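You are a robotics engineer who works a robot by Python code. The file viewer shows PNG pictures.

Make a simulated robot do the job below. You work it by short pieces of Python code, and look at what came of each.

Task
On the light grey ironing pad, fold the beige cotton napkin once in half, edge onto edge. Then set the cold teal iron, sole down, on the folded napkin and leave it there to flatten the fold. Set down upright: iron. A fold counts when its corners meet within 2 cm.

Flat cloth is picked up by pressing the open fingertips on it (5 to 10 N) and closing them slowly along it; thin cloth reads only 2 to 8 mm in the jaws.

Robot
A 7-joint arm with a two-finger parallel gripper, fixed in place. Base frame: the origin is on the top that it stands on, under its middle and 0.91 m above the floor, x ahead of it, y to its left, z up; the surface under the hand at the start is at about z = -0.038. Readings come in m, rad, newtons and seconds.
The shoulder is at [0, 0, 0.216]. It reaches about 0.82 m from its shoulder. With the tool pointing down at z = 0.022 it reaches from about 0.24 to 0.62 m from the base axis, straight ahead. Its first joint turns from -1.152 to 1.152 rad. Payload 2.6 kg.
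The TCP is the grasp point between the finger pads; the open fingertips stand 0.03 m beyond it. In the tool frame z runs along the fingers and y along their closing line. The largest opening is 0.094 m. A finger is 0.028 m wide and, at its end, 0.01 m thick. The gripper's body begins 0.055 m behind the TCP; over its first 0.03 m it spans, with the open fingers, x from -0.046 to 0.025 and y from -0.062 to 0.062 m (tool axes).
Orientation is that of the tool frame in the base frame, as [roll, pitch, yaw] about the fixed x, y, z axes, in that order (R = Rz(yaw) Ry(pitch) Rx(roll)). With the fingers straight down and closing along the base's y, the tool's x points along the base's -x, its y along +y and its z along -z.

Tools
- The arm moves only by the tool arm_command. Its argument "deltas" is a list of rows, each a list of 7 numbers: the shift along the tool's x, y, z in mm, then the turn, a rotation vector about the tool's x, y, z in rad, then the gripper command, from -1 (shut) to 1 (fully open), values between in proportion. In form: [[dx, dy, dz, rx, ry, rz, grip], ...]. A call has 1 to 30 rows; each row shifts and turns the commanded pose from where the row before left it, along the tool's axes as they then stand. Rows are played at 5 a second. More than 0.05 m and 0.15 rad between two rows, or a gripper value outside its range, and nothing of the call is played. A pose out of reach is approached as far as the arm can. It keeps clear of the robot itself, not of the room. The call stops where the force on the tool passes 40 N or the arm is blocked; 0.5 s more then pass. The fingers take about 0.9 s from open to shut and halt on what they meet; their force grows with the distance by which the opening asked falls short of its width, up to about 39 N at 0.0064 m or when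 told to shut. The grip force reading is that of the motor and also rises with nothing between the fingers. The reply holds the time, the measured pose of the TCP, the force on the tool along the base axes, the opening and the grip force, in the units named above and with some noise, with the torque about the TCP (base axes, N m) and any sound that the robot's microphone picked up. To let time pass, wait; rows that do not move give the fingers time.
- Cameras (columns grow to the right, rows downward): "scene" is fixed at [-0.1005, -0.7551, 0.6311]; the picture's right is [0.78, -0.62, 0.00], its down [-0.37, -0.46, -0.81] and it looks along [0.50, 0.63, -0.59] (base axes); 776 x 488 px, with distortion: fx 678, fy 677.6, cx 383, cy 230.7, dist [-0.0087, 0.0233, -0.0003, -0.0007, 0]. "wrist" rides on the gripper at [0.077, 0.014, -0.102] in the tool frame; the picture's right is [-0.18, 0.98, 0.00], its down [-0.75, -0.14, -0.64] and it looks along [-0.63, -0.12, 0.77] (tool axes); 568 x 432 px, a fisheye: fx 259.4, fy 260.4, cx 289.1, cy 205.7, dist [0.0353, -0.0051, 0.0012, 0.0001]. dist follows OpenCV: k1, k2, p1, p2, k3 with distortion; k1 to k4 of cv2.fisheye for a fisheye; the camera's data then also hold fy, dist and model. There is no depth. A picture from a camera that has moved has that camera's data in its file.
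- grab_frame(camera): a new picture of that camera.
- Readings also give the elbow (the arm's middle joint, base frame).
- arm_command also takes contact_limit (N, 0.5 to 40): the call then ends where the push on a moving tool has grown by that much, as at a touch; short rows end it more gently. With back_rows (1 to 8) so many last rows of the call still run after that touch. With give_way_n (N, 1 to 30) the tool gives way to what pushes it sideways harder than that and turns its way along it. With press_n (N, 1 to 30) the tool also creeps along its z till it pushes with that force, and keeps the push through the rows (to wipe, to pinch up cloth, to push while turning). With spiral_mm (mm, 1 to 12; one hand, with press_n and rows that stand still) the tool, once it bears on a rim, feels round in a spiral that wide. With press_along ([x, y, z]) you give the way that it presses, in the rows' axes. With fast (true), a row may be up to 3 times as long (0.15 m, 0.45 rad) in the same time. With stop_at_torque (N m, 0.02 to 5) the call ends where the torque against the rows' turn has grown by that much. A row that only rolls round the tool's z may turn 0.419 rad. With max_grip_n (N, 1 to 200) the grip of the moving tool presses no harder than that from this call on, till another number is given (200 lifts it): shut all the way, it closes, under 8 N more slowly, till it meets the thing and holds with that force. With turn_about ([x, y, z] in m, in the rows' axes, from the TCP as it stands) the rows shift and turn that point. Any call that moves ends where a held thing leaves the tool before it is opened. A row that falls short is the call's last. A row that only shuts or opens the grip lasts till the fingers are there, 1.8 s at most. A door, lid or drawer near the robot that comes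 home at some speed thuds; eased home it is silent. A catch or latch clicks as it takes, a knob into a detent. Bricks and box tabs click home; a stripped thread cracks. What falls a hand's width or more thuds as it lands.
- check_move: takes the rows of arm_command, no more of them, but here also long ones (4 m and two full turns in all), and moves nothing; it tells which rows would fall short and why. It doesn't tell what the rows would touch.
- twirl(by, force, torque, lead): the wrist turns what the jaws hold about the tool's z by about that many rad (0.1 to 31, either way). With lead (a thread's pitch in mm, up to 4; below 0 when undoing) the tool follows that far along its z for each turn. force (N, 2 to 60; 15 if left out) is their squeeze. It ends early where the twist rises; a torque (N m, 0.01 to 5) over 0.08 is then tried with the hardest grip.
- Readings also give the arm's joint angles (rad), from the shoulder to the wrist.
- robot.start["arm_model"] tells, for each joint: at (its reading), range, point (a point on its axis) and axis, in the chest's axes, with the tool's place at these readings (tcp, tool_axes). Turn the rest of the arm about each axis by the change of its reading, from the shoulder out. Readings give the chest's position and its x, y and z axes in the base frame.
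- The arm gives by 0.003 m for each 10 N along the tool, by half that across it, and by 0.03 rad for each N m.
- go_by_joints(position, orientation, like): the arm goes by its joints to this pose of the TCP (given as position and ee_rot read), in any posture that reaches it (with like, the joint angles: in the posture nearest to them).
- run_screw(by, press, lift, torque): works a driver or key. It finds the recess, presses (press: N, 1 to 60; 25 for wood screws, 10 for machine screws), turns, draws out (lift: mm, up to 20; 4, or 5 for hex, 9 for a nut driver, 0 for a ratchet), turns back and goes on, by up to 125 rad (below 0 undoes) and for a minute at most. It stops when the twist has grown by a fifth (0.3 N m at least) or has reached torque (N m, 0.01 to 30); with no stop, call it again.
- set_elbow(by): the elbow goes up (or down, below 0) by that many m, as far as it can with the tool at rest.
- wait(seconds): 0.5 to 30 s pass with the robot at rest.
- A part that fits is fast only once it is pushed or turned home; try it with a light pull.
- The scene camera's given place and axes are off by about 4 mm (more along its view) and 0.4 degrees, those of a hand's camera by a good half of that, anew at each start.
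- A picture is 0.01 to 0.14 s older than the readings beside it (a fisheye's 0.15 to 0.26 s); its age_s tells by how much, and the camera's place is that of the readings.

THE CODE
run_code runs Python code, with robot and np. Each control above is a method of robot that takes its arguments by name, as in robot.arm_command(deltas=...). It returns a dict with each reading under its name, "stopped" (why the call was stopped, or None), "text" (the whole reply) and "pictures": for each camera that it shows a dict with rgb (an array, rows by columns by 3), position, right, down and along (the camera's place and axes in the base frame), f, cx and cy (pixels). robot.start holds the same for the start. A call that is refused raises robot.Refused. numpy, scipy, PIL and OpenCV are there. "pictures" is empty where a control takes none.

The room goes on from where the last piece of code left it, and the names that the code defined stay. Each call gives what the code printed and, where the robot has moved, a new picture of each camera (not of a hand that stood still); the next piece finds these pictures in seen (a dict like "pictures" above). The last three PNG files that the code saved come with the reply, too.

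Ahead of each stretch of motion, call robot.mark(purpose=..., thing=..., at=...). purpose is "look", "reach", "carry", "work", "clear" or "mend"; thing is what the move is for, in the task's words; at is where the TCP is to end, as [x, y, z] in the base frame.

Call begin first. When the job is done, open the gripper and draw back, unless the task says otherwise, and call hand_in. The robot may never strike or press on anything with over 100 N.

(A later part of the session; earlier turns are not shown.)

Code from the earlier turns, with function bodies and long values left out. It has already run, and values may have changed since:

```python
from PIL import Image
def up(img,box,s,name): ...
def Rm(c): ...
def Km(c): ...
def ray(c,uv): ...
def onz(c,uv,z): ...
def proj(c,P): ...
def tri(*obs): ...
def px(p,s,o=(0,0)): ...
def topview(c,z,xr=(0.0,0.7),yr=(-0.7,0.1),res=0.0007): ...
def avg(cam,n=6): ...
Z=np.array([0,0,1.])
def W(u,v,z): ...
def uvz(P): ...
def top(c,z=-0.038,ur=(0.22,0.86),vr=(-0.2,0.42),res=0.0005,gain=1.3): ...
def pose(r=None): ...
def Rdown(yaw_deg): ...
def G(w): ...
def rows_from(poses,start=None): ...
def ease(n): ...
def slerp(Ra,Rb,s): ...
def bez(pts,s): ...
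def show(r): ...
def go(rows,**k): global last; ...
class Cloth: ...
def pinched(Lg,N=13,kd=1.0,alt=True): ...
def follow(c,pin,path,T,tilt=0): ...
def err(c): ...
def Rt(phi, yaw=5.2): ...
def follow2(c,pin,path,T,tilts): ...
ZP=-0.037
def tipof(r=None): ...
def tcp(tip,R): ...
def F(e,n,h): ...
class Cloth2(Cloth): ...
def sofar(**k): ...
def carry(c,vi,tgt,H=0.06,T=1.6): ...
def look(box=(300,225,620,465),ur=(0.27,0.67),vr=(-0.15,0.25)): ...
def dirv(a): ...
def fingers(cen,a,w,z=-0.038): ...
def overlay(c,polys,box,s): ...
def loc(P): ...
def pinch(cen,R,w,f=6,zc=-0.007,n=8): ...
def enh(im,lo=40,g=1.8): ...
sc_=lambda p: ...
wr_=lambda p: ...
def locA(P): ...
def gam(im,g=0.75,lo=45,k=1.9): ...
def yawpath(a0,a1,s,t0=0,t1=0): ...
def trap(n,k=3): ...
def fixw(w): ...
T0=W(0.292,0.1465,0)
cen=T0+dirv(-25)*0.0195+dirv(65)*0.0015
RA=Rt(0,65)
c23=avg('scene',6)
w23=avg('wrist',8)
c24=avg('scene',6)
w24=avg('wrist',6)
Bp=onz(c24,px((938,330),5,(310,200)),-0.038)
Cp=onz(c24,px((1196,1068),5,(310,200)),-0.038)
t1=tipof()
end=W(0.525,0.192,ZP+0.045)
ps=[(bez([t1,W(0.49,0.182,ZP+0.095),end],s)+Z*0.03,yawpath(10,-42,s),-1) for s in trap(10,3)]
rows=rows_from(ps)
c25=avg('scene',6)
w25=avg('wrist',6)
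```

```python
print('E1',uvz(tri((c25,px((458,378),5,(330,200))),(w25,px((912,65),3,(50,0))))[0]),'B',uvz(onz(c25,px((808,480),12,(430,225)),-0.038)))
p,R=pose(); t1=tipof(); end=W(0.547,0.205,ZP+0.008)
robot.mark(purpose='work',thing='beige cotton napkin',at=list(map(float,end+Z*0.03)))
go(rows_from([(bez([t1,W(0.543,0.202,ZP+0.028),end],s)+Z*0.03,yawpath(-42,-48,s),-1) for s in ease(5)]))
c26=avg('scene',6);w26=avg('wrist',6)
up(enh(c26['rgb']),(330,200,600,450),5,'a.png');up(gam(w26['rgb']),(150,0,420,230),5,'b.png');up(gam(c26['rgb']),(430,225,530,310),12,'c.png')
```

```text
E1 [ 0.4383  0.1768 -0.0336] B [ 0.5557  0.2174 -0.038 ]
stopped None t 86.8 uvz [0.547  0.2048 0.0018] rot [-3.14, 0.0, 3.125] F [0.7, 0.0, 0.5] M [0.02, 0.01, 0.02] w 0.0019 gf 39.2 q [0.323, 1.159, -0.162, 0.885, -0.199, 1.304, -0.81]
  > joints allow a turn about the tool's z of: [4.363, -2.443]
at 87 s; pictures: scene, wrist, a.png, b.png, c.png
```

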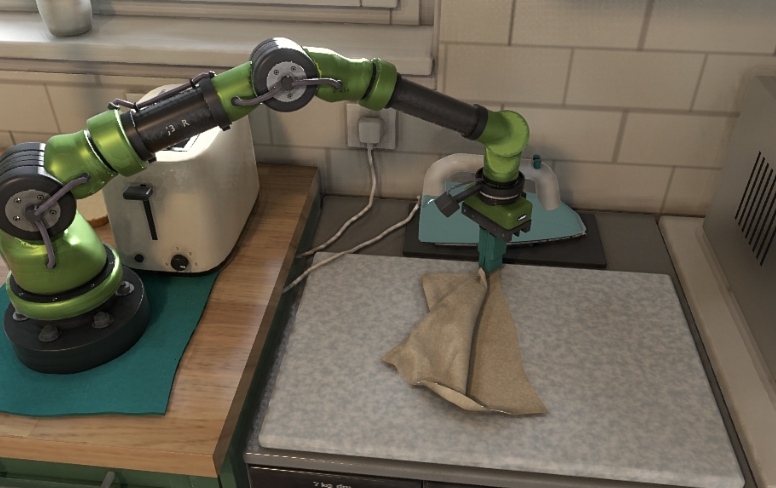

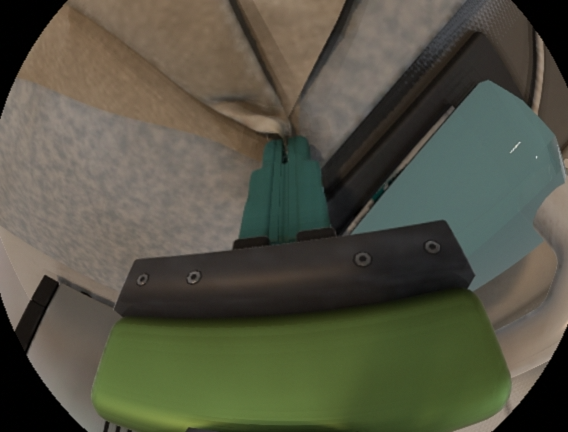

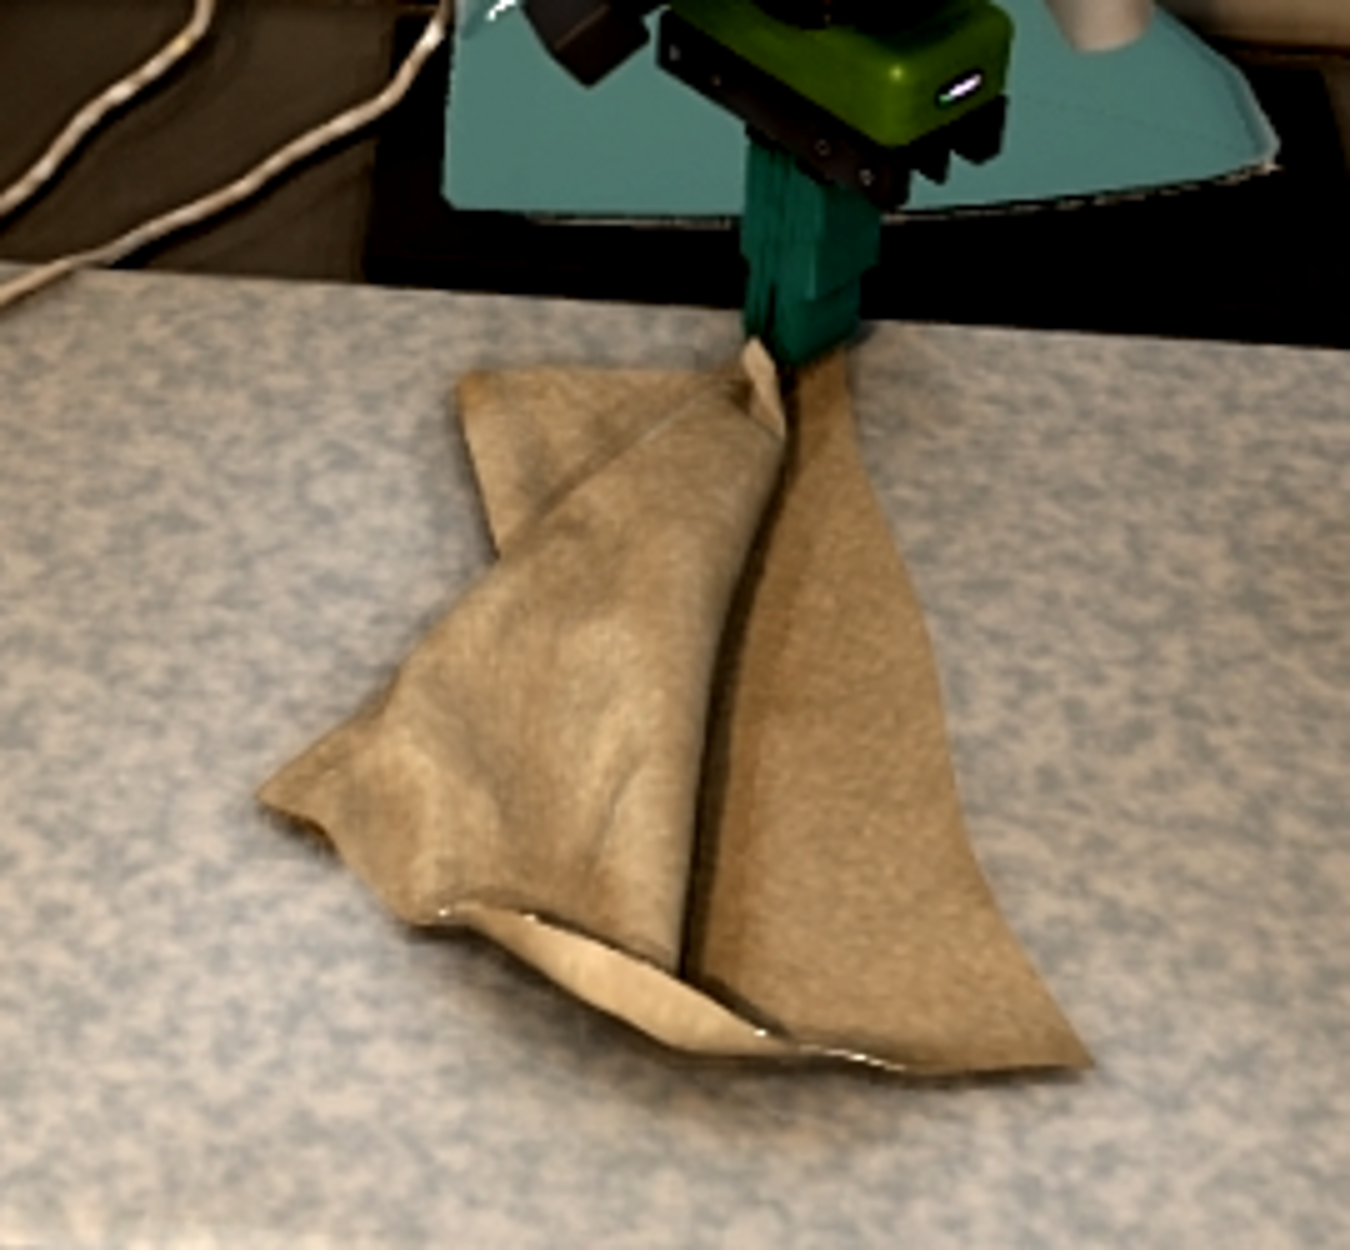

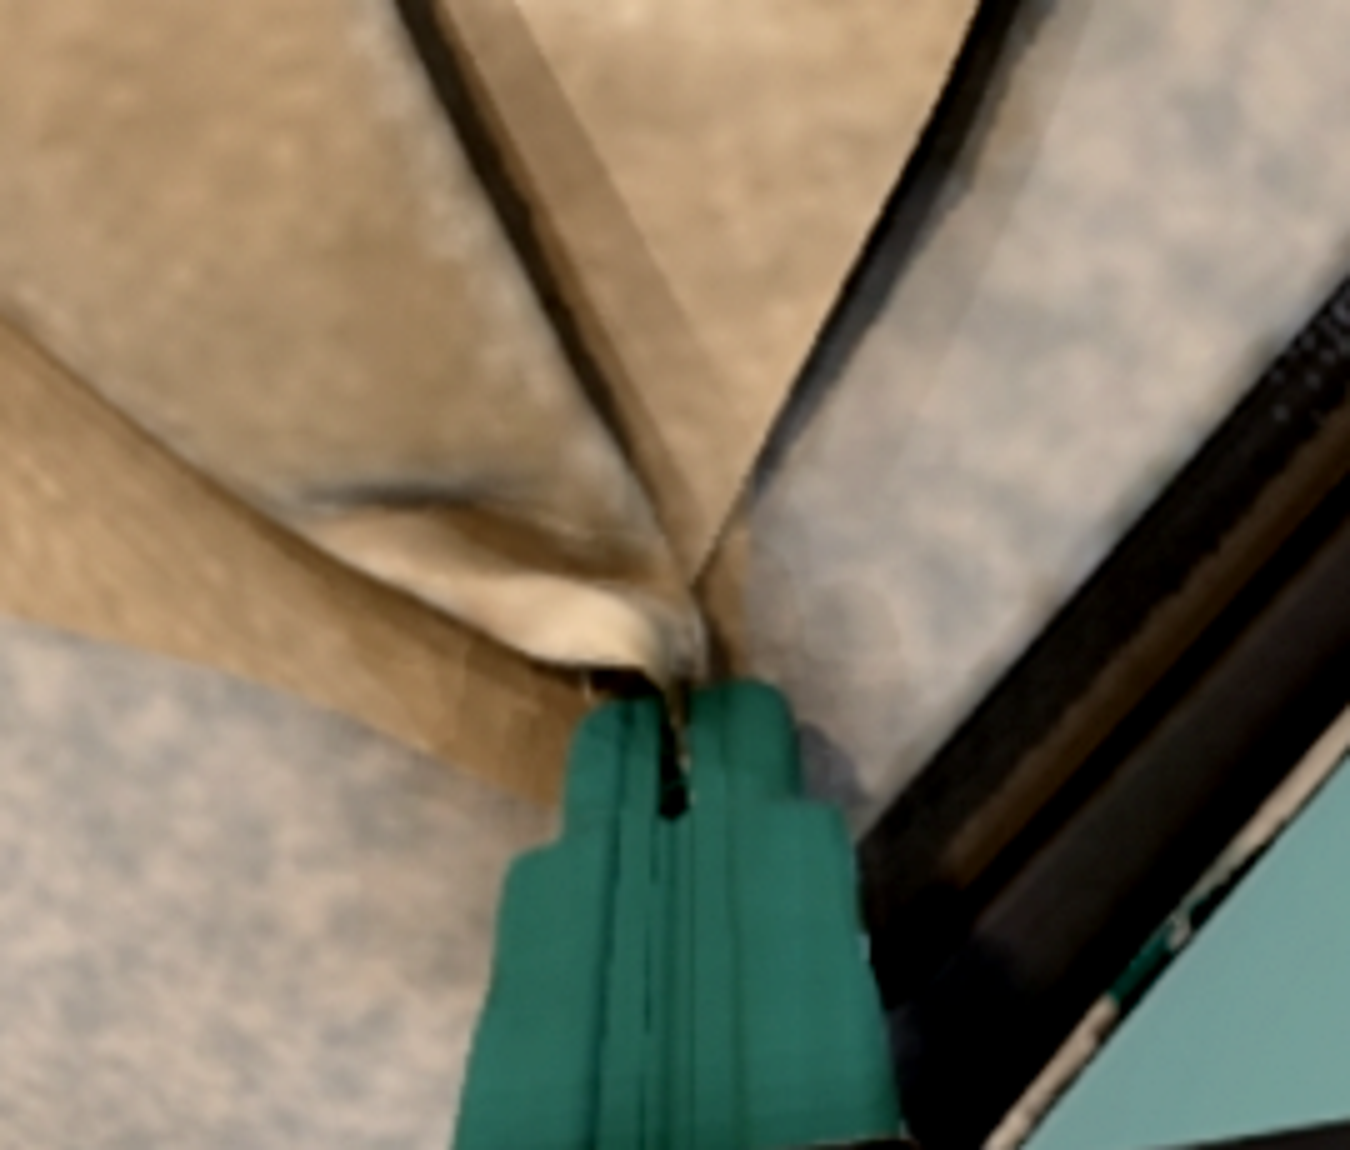

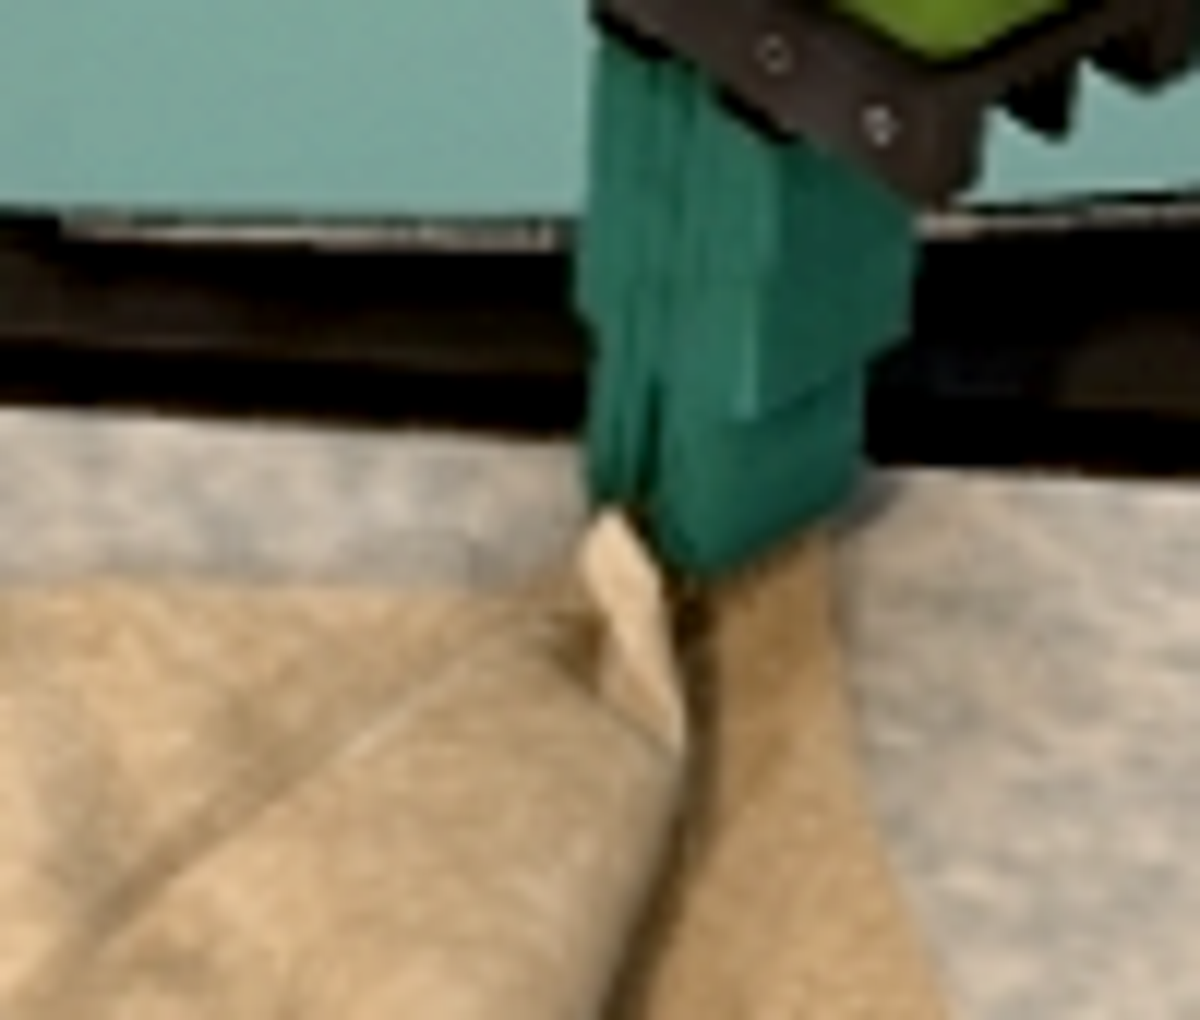

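```python
p,R=pose(); e_=dirv(-48); tg=W(0.47,0.09,0.10)
robot.mark(purpose='clear',thing='beige cotton napkin',at=list(map(float,tg)))
ps=[(p,R,G(0.012)),(p+e_*0.007,R,G(0.026)),(p+e_*0.014+Z*0.004,R,G(0.036)),(p+e_*0.018+Z*0.014,R,G(0.036)),(p+e_*0.018+Z*0.03,R,G(0.04))]
q=ps[-1][0]
ps+=[(bez([q,q+Z*0.06,tg],s),yawpath(-48,-20,s),G(0.04+0.02*s)) for s in np.sin(np.arange(1,7)/6*np.pi/2)]
rows=rows_from(ps); print(np.abs(np.array(rows)).max(0)); go(rows)
c27,w27=look(box=(330,215,600,450)); up(gam(w27['rgb']),(200,130,360,250),9,'c.png')
```

```text
[33.4618  7.6304 27.5867  0.0016  0.0001  0.1239  0.7447]
stopped None t 90.2 uvz [0.469  0.0902 0.0984] rot [3.137, 0.005, -2.675] F [0.8, 0.2, 0.5] M [0.0, 0.04, 0.0] w 0.0597 gf 0.1 q [0.513, 0.63, -0.073, 1.538, -0.251, 1.147, -1.384]
  > joints allow a turn about the tool's z of: [5.934, -1.92]
at 90 s; pictures: scene, wrist, a.png, b.png, c.png
```

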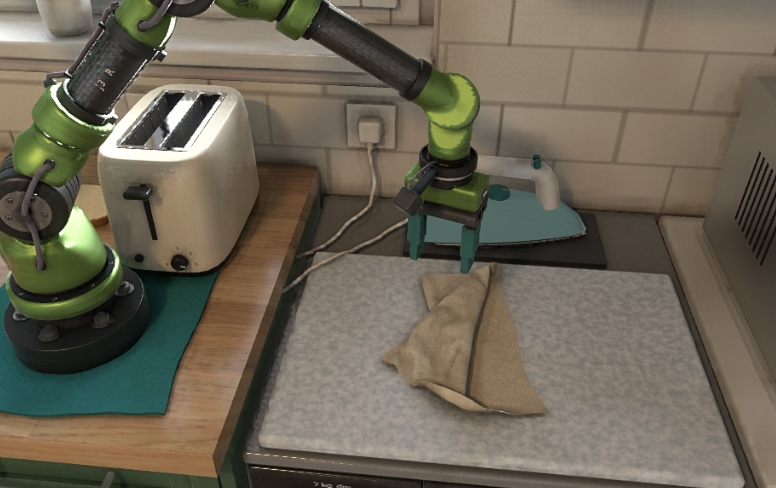

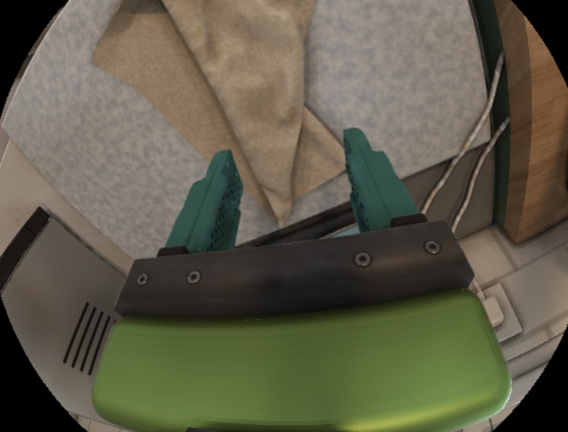

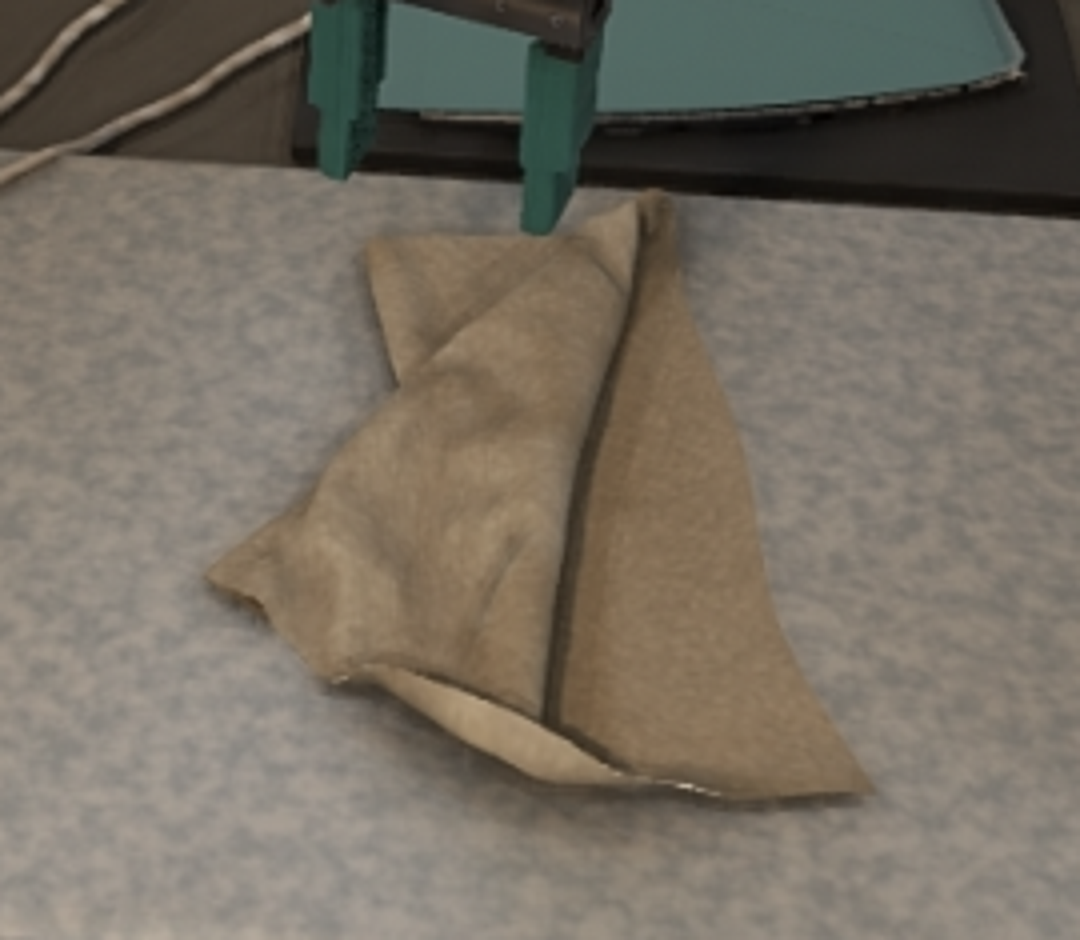

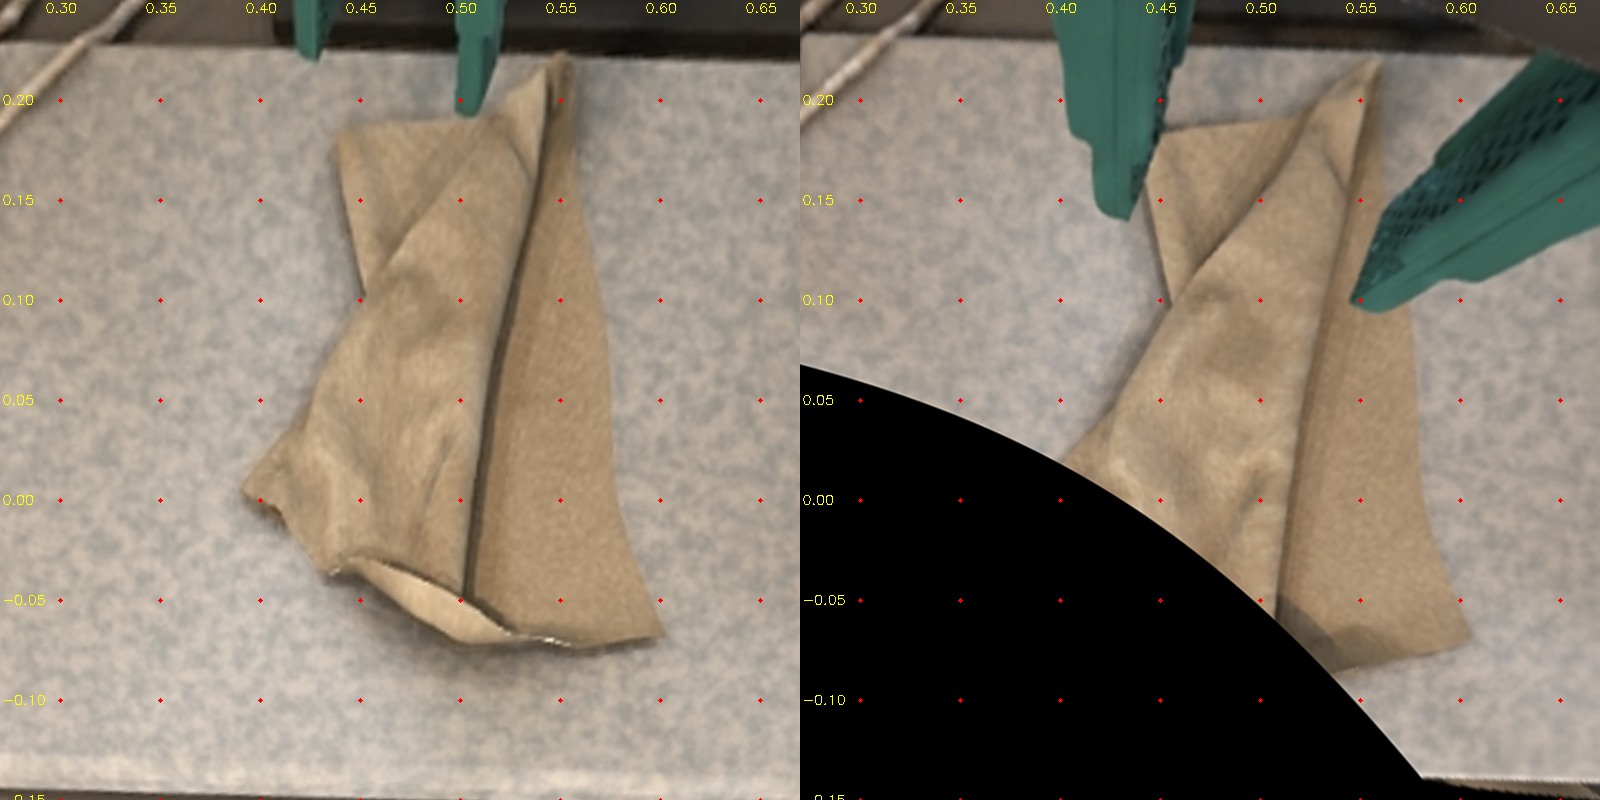

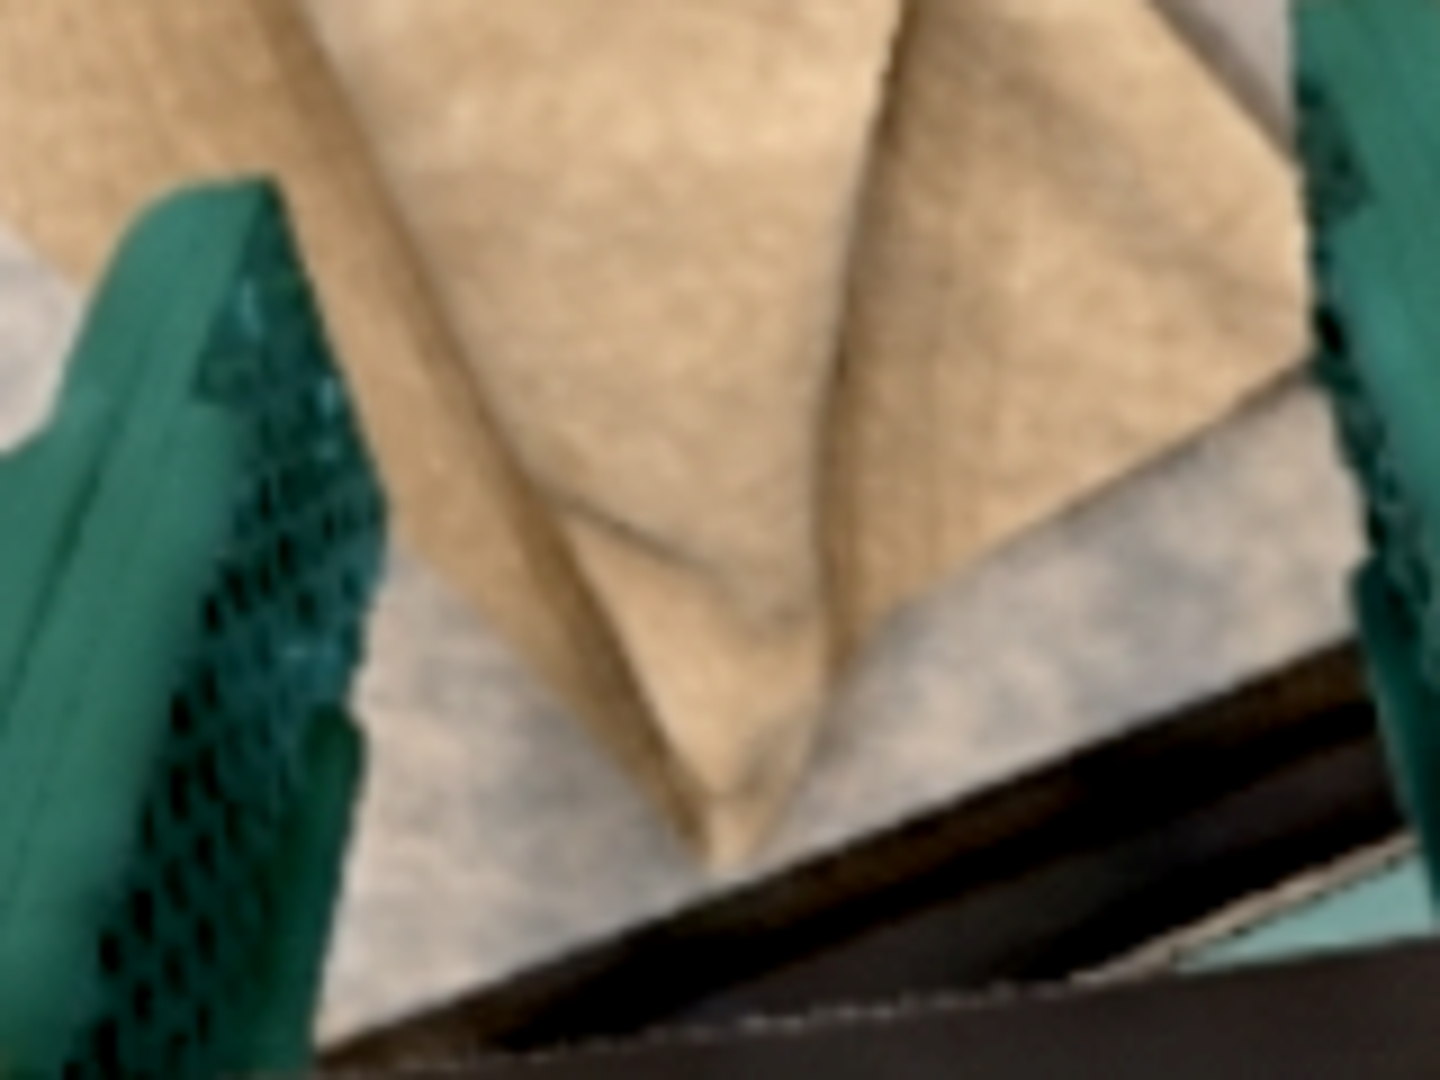

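```python
c28,w28=look()
print(uvz(pose()[0]))
```

```text
[0.469  0.0902 0.0984]
at 90 s; pictures: a.png, b.png, c.png
```

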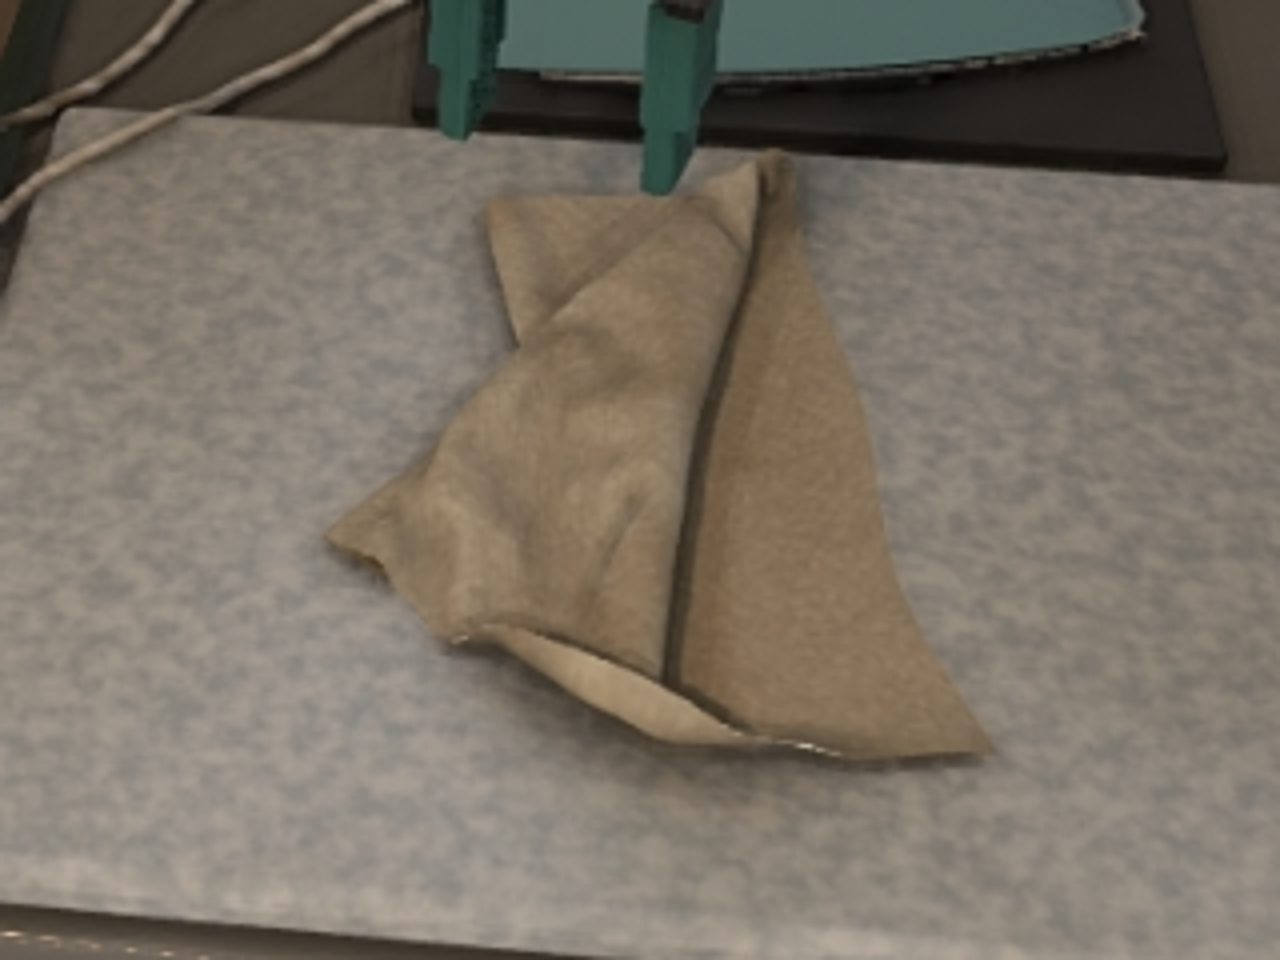

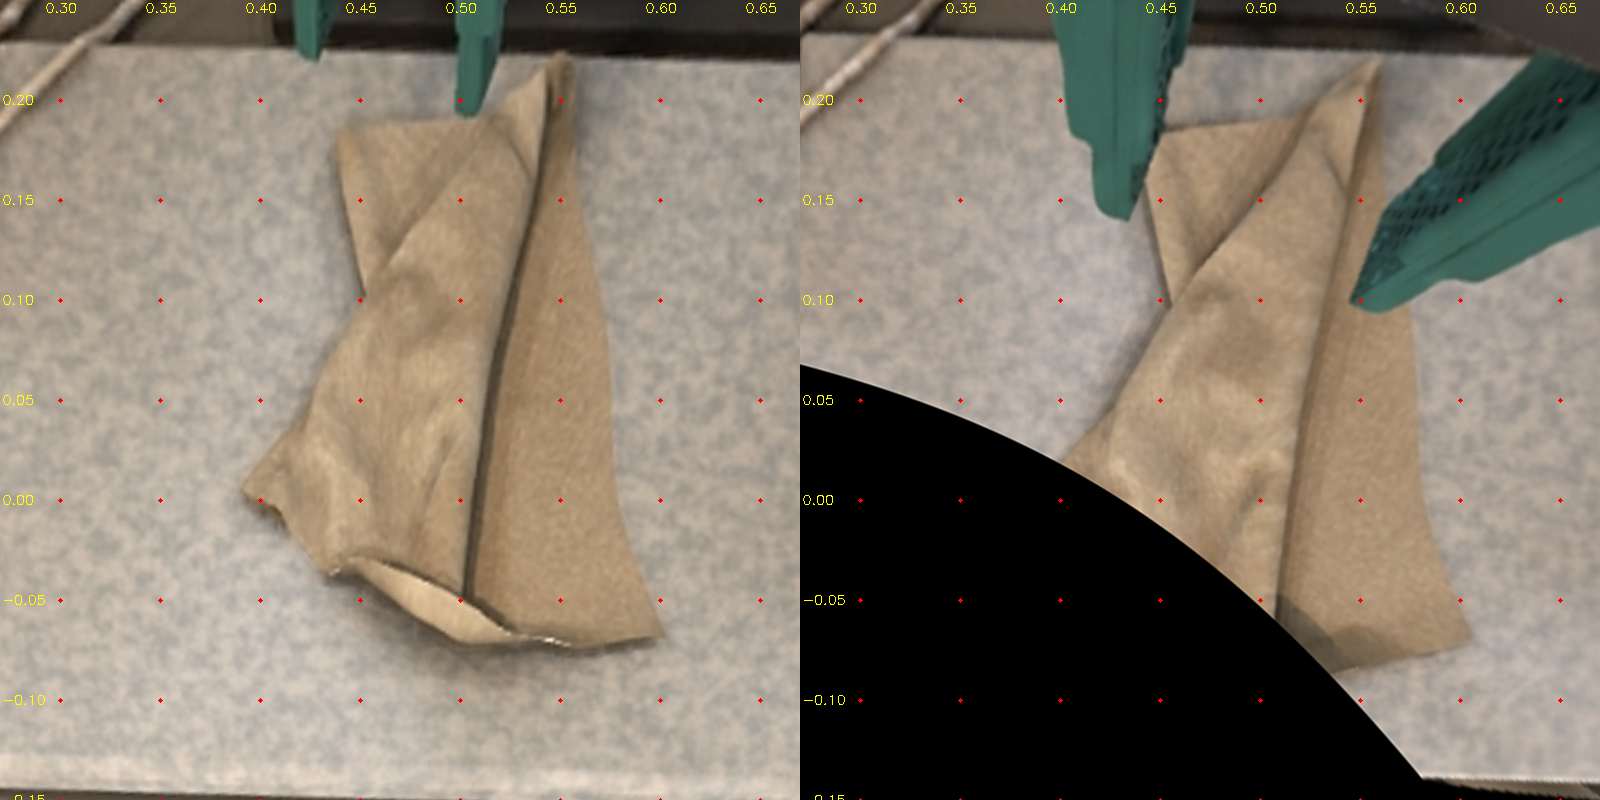

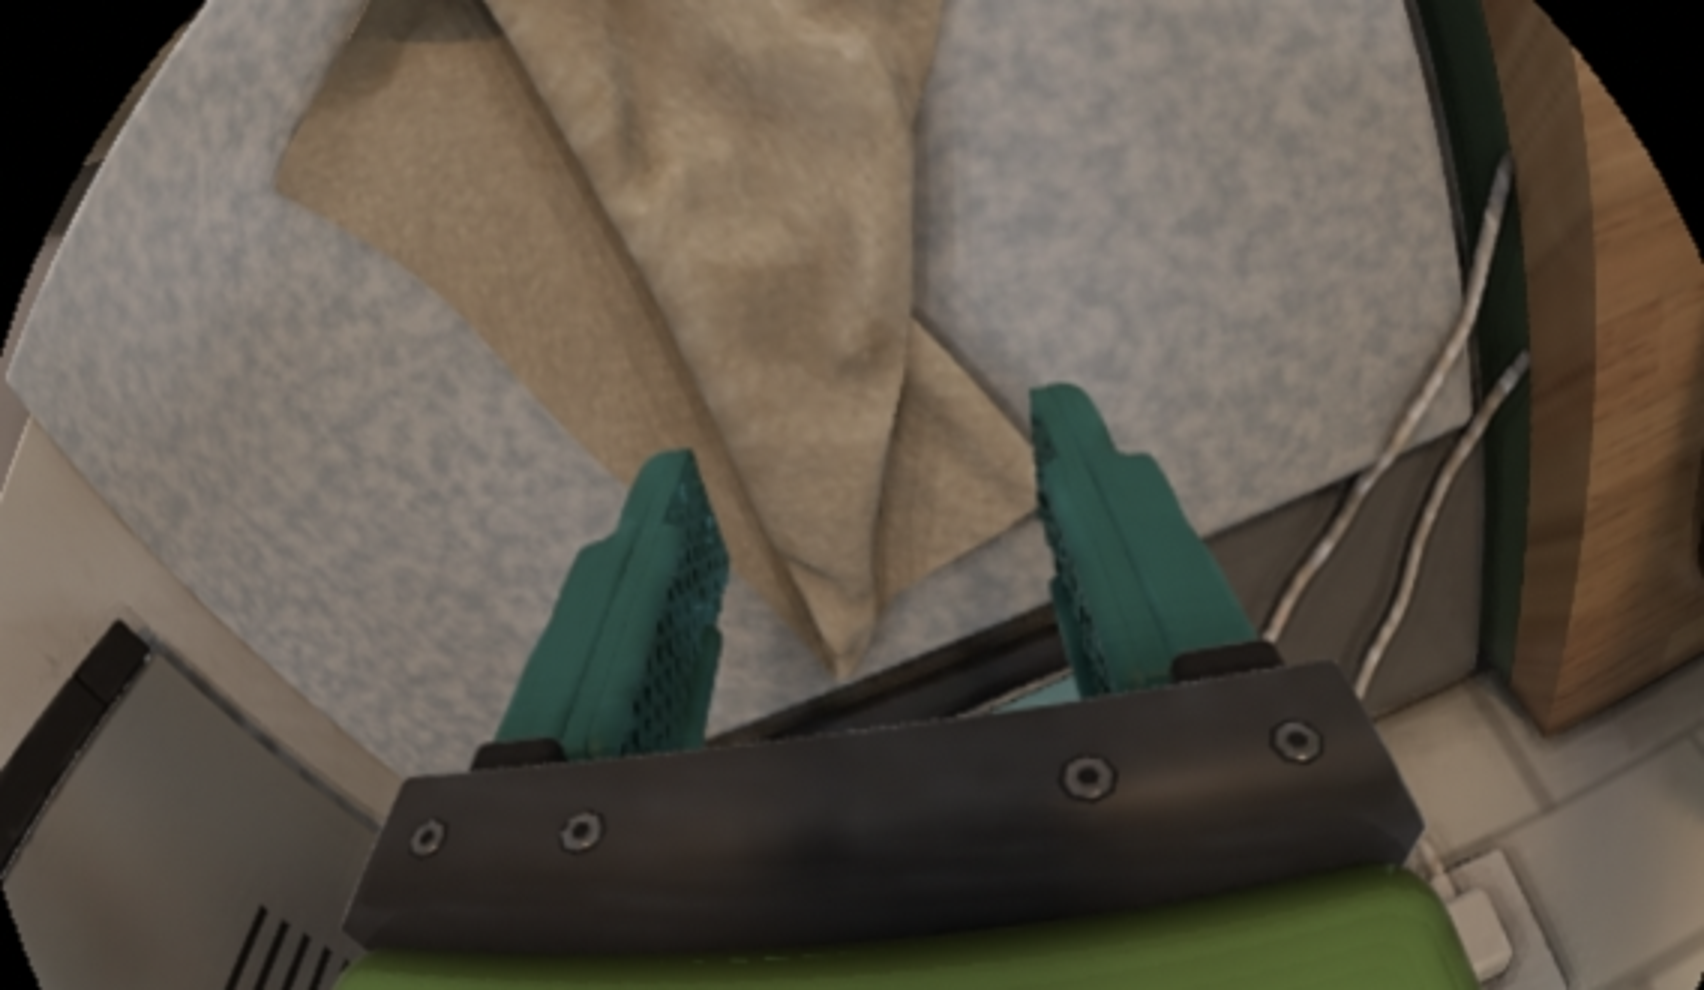

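```python
c28=avg('scene',16)
up(gam(c28['rgb']),(370,320,490,420),10,'a.png')
Image.fromarray(top(c28,ur=(0.36,0.56),vr=(-0.1,0.1),res=0.0002)).save('b.png')
print(c28['rgb'].shape)
```

```text
(488, 776, 3)
at 90 s; pictures: a.png, b.png
```

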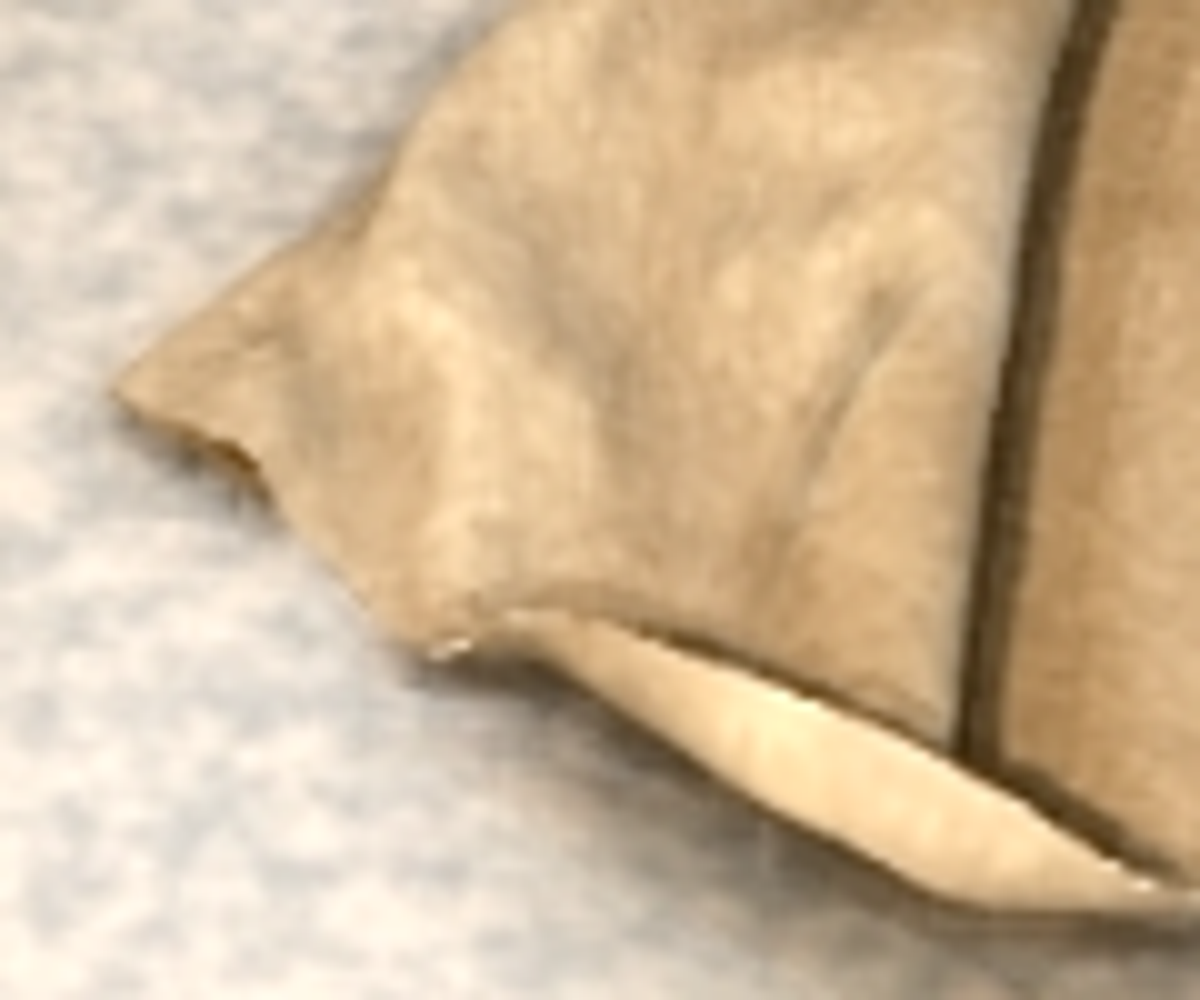

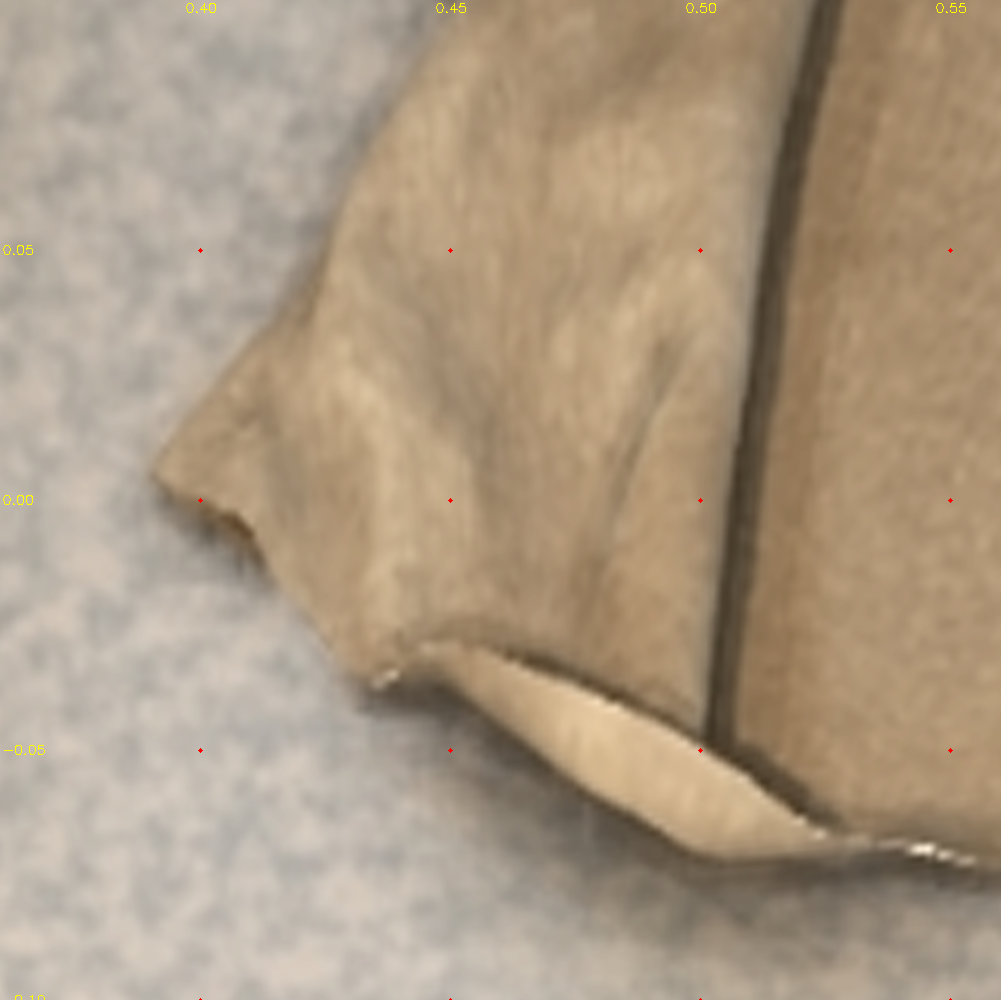

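```python
p,R=pose()
q=W(0.432,0.035,0.03)
robot.mark(purpose='mend',thing='beige cotton napkin',at=list(map(float,q)))
n=6
go(rows_from([(p+(q-p)*s,yawpath(-20,-20,s),G(0.06+(0.03-0.06)*s)) for s in ease(n)]))
w29=avg('wrist',10); c29=avg('scene',6)
up(gam(w29['rgb']),(160,0,460,220),5,'a.png')
wf=fixw(w29)
Image.fromarray(np.hstack([top(c28,ur=(0.37,0.53),vr=(-0.08,0.08),res=0.0002),top(wf,ur=(0.37,0.53),vr=(-0.08,0.08),res=0.0002)])).save('b.png')
print(uvz(wf['position']))
```

```text
stopped None t 92.4 uvz [0.4326 0.0345 0.0311] rot [3.142, -0.002, -2.674] F [-0.3, -0.5, -0.4] M [-0.03, -0.01, 0.04] w 0.0298 gf 0.0 q [0.621, 0.651, -0.068, 1.775, -0.157, 0.836, -1.407]
  > joints allow a turn about the tool's z of: [6.109, -1.92]
[ 0.3953 -0.0311  0.1333]
at 92 s; pictures: scene, wrist, a.png, b.png
```

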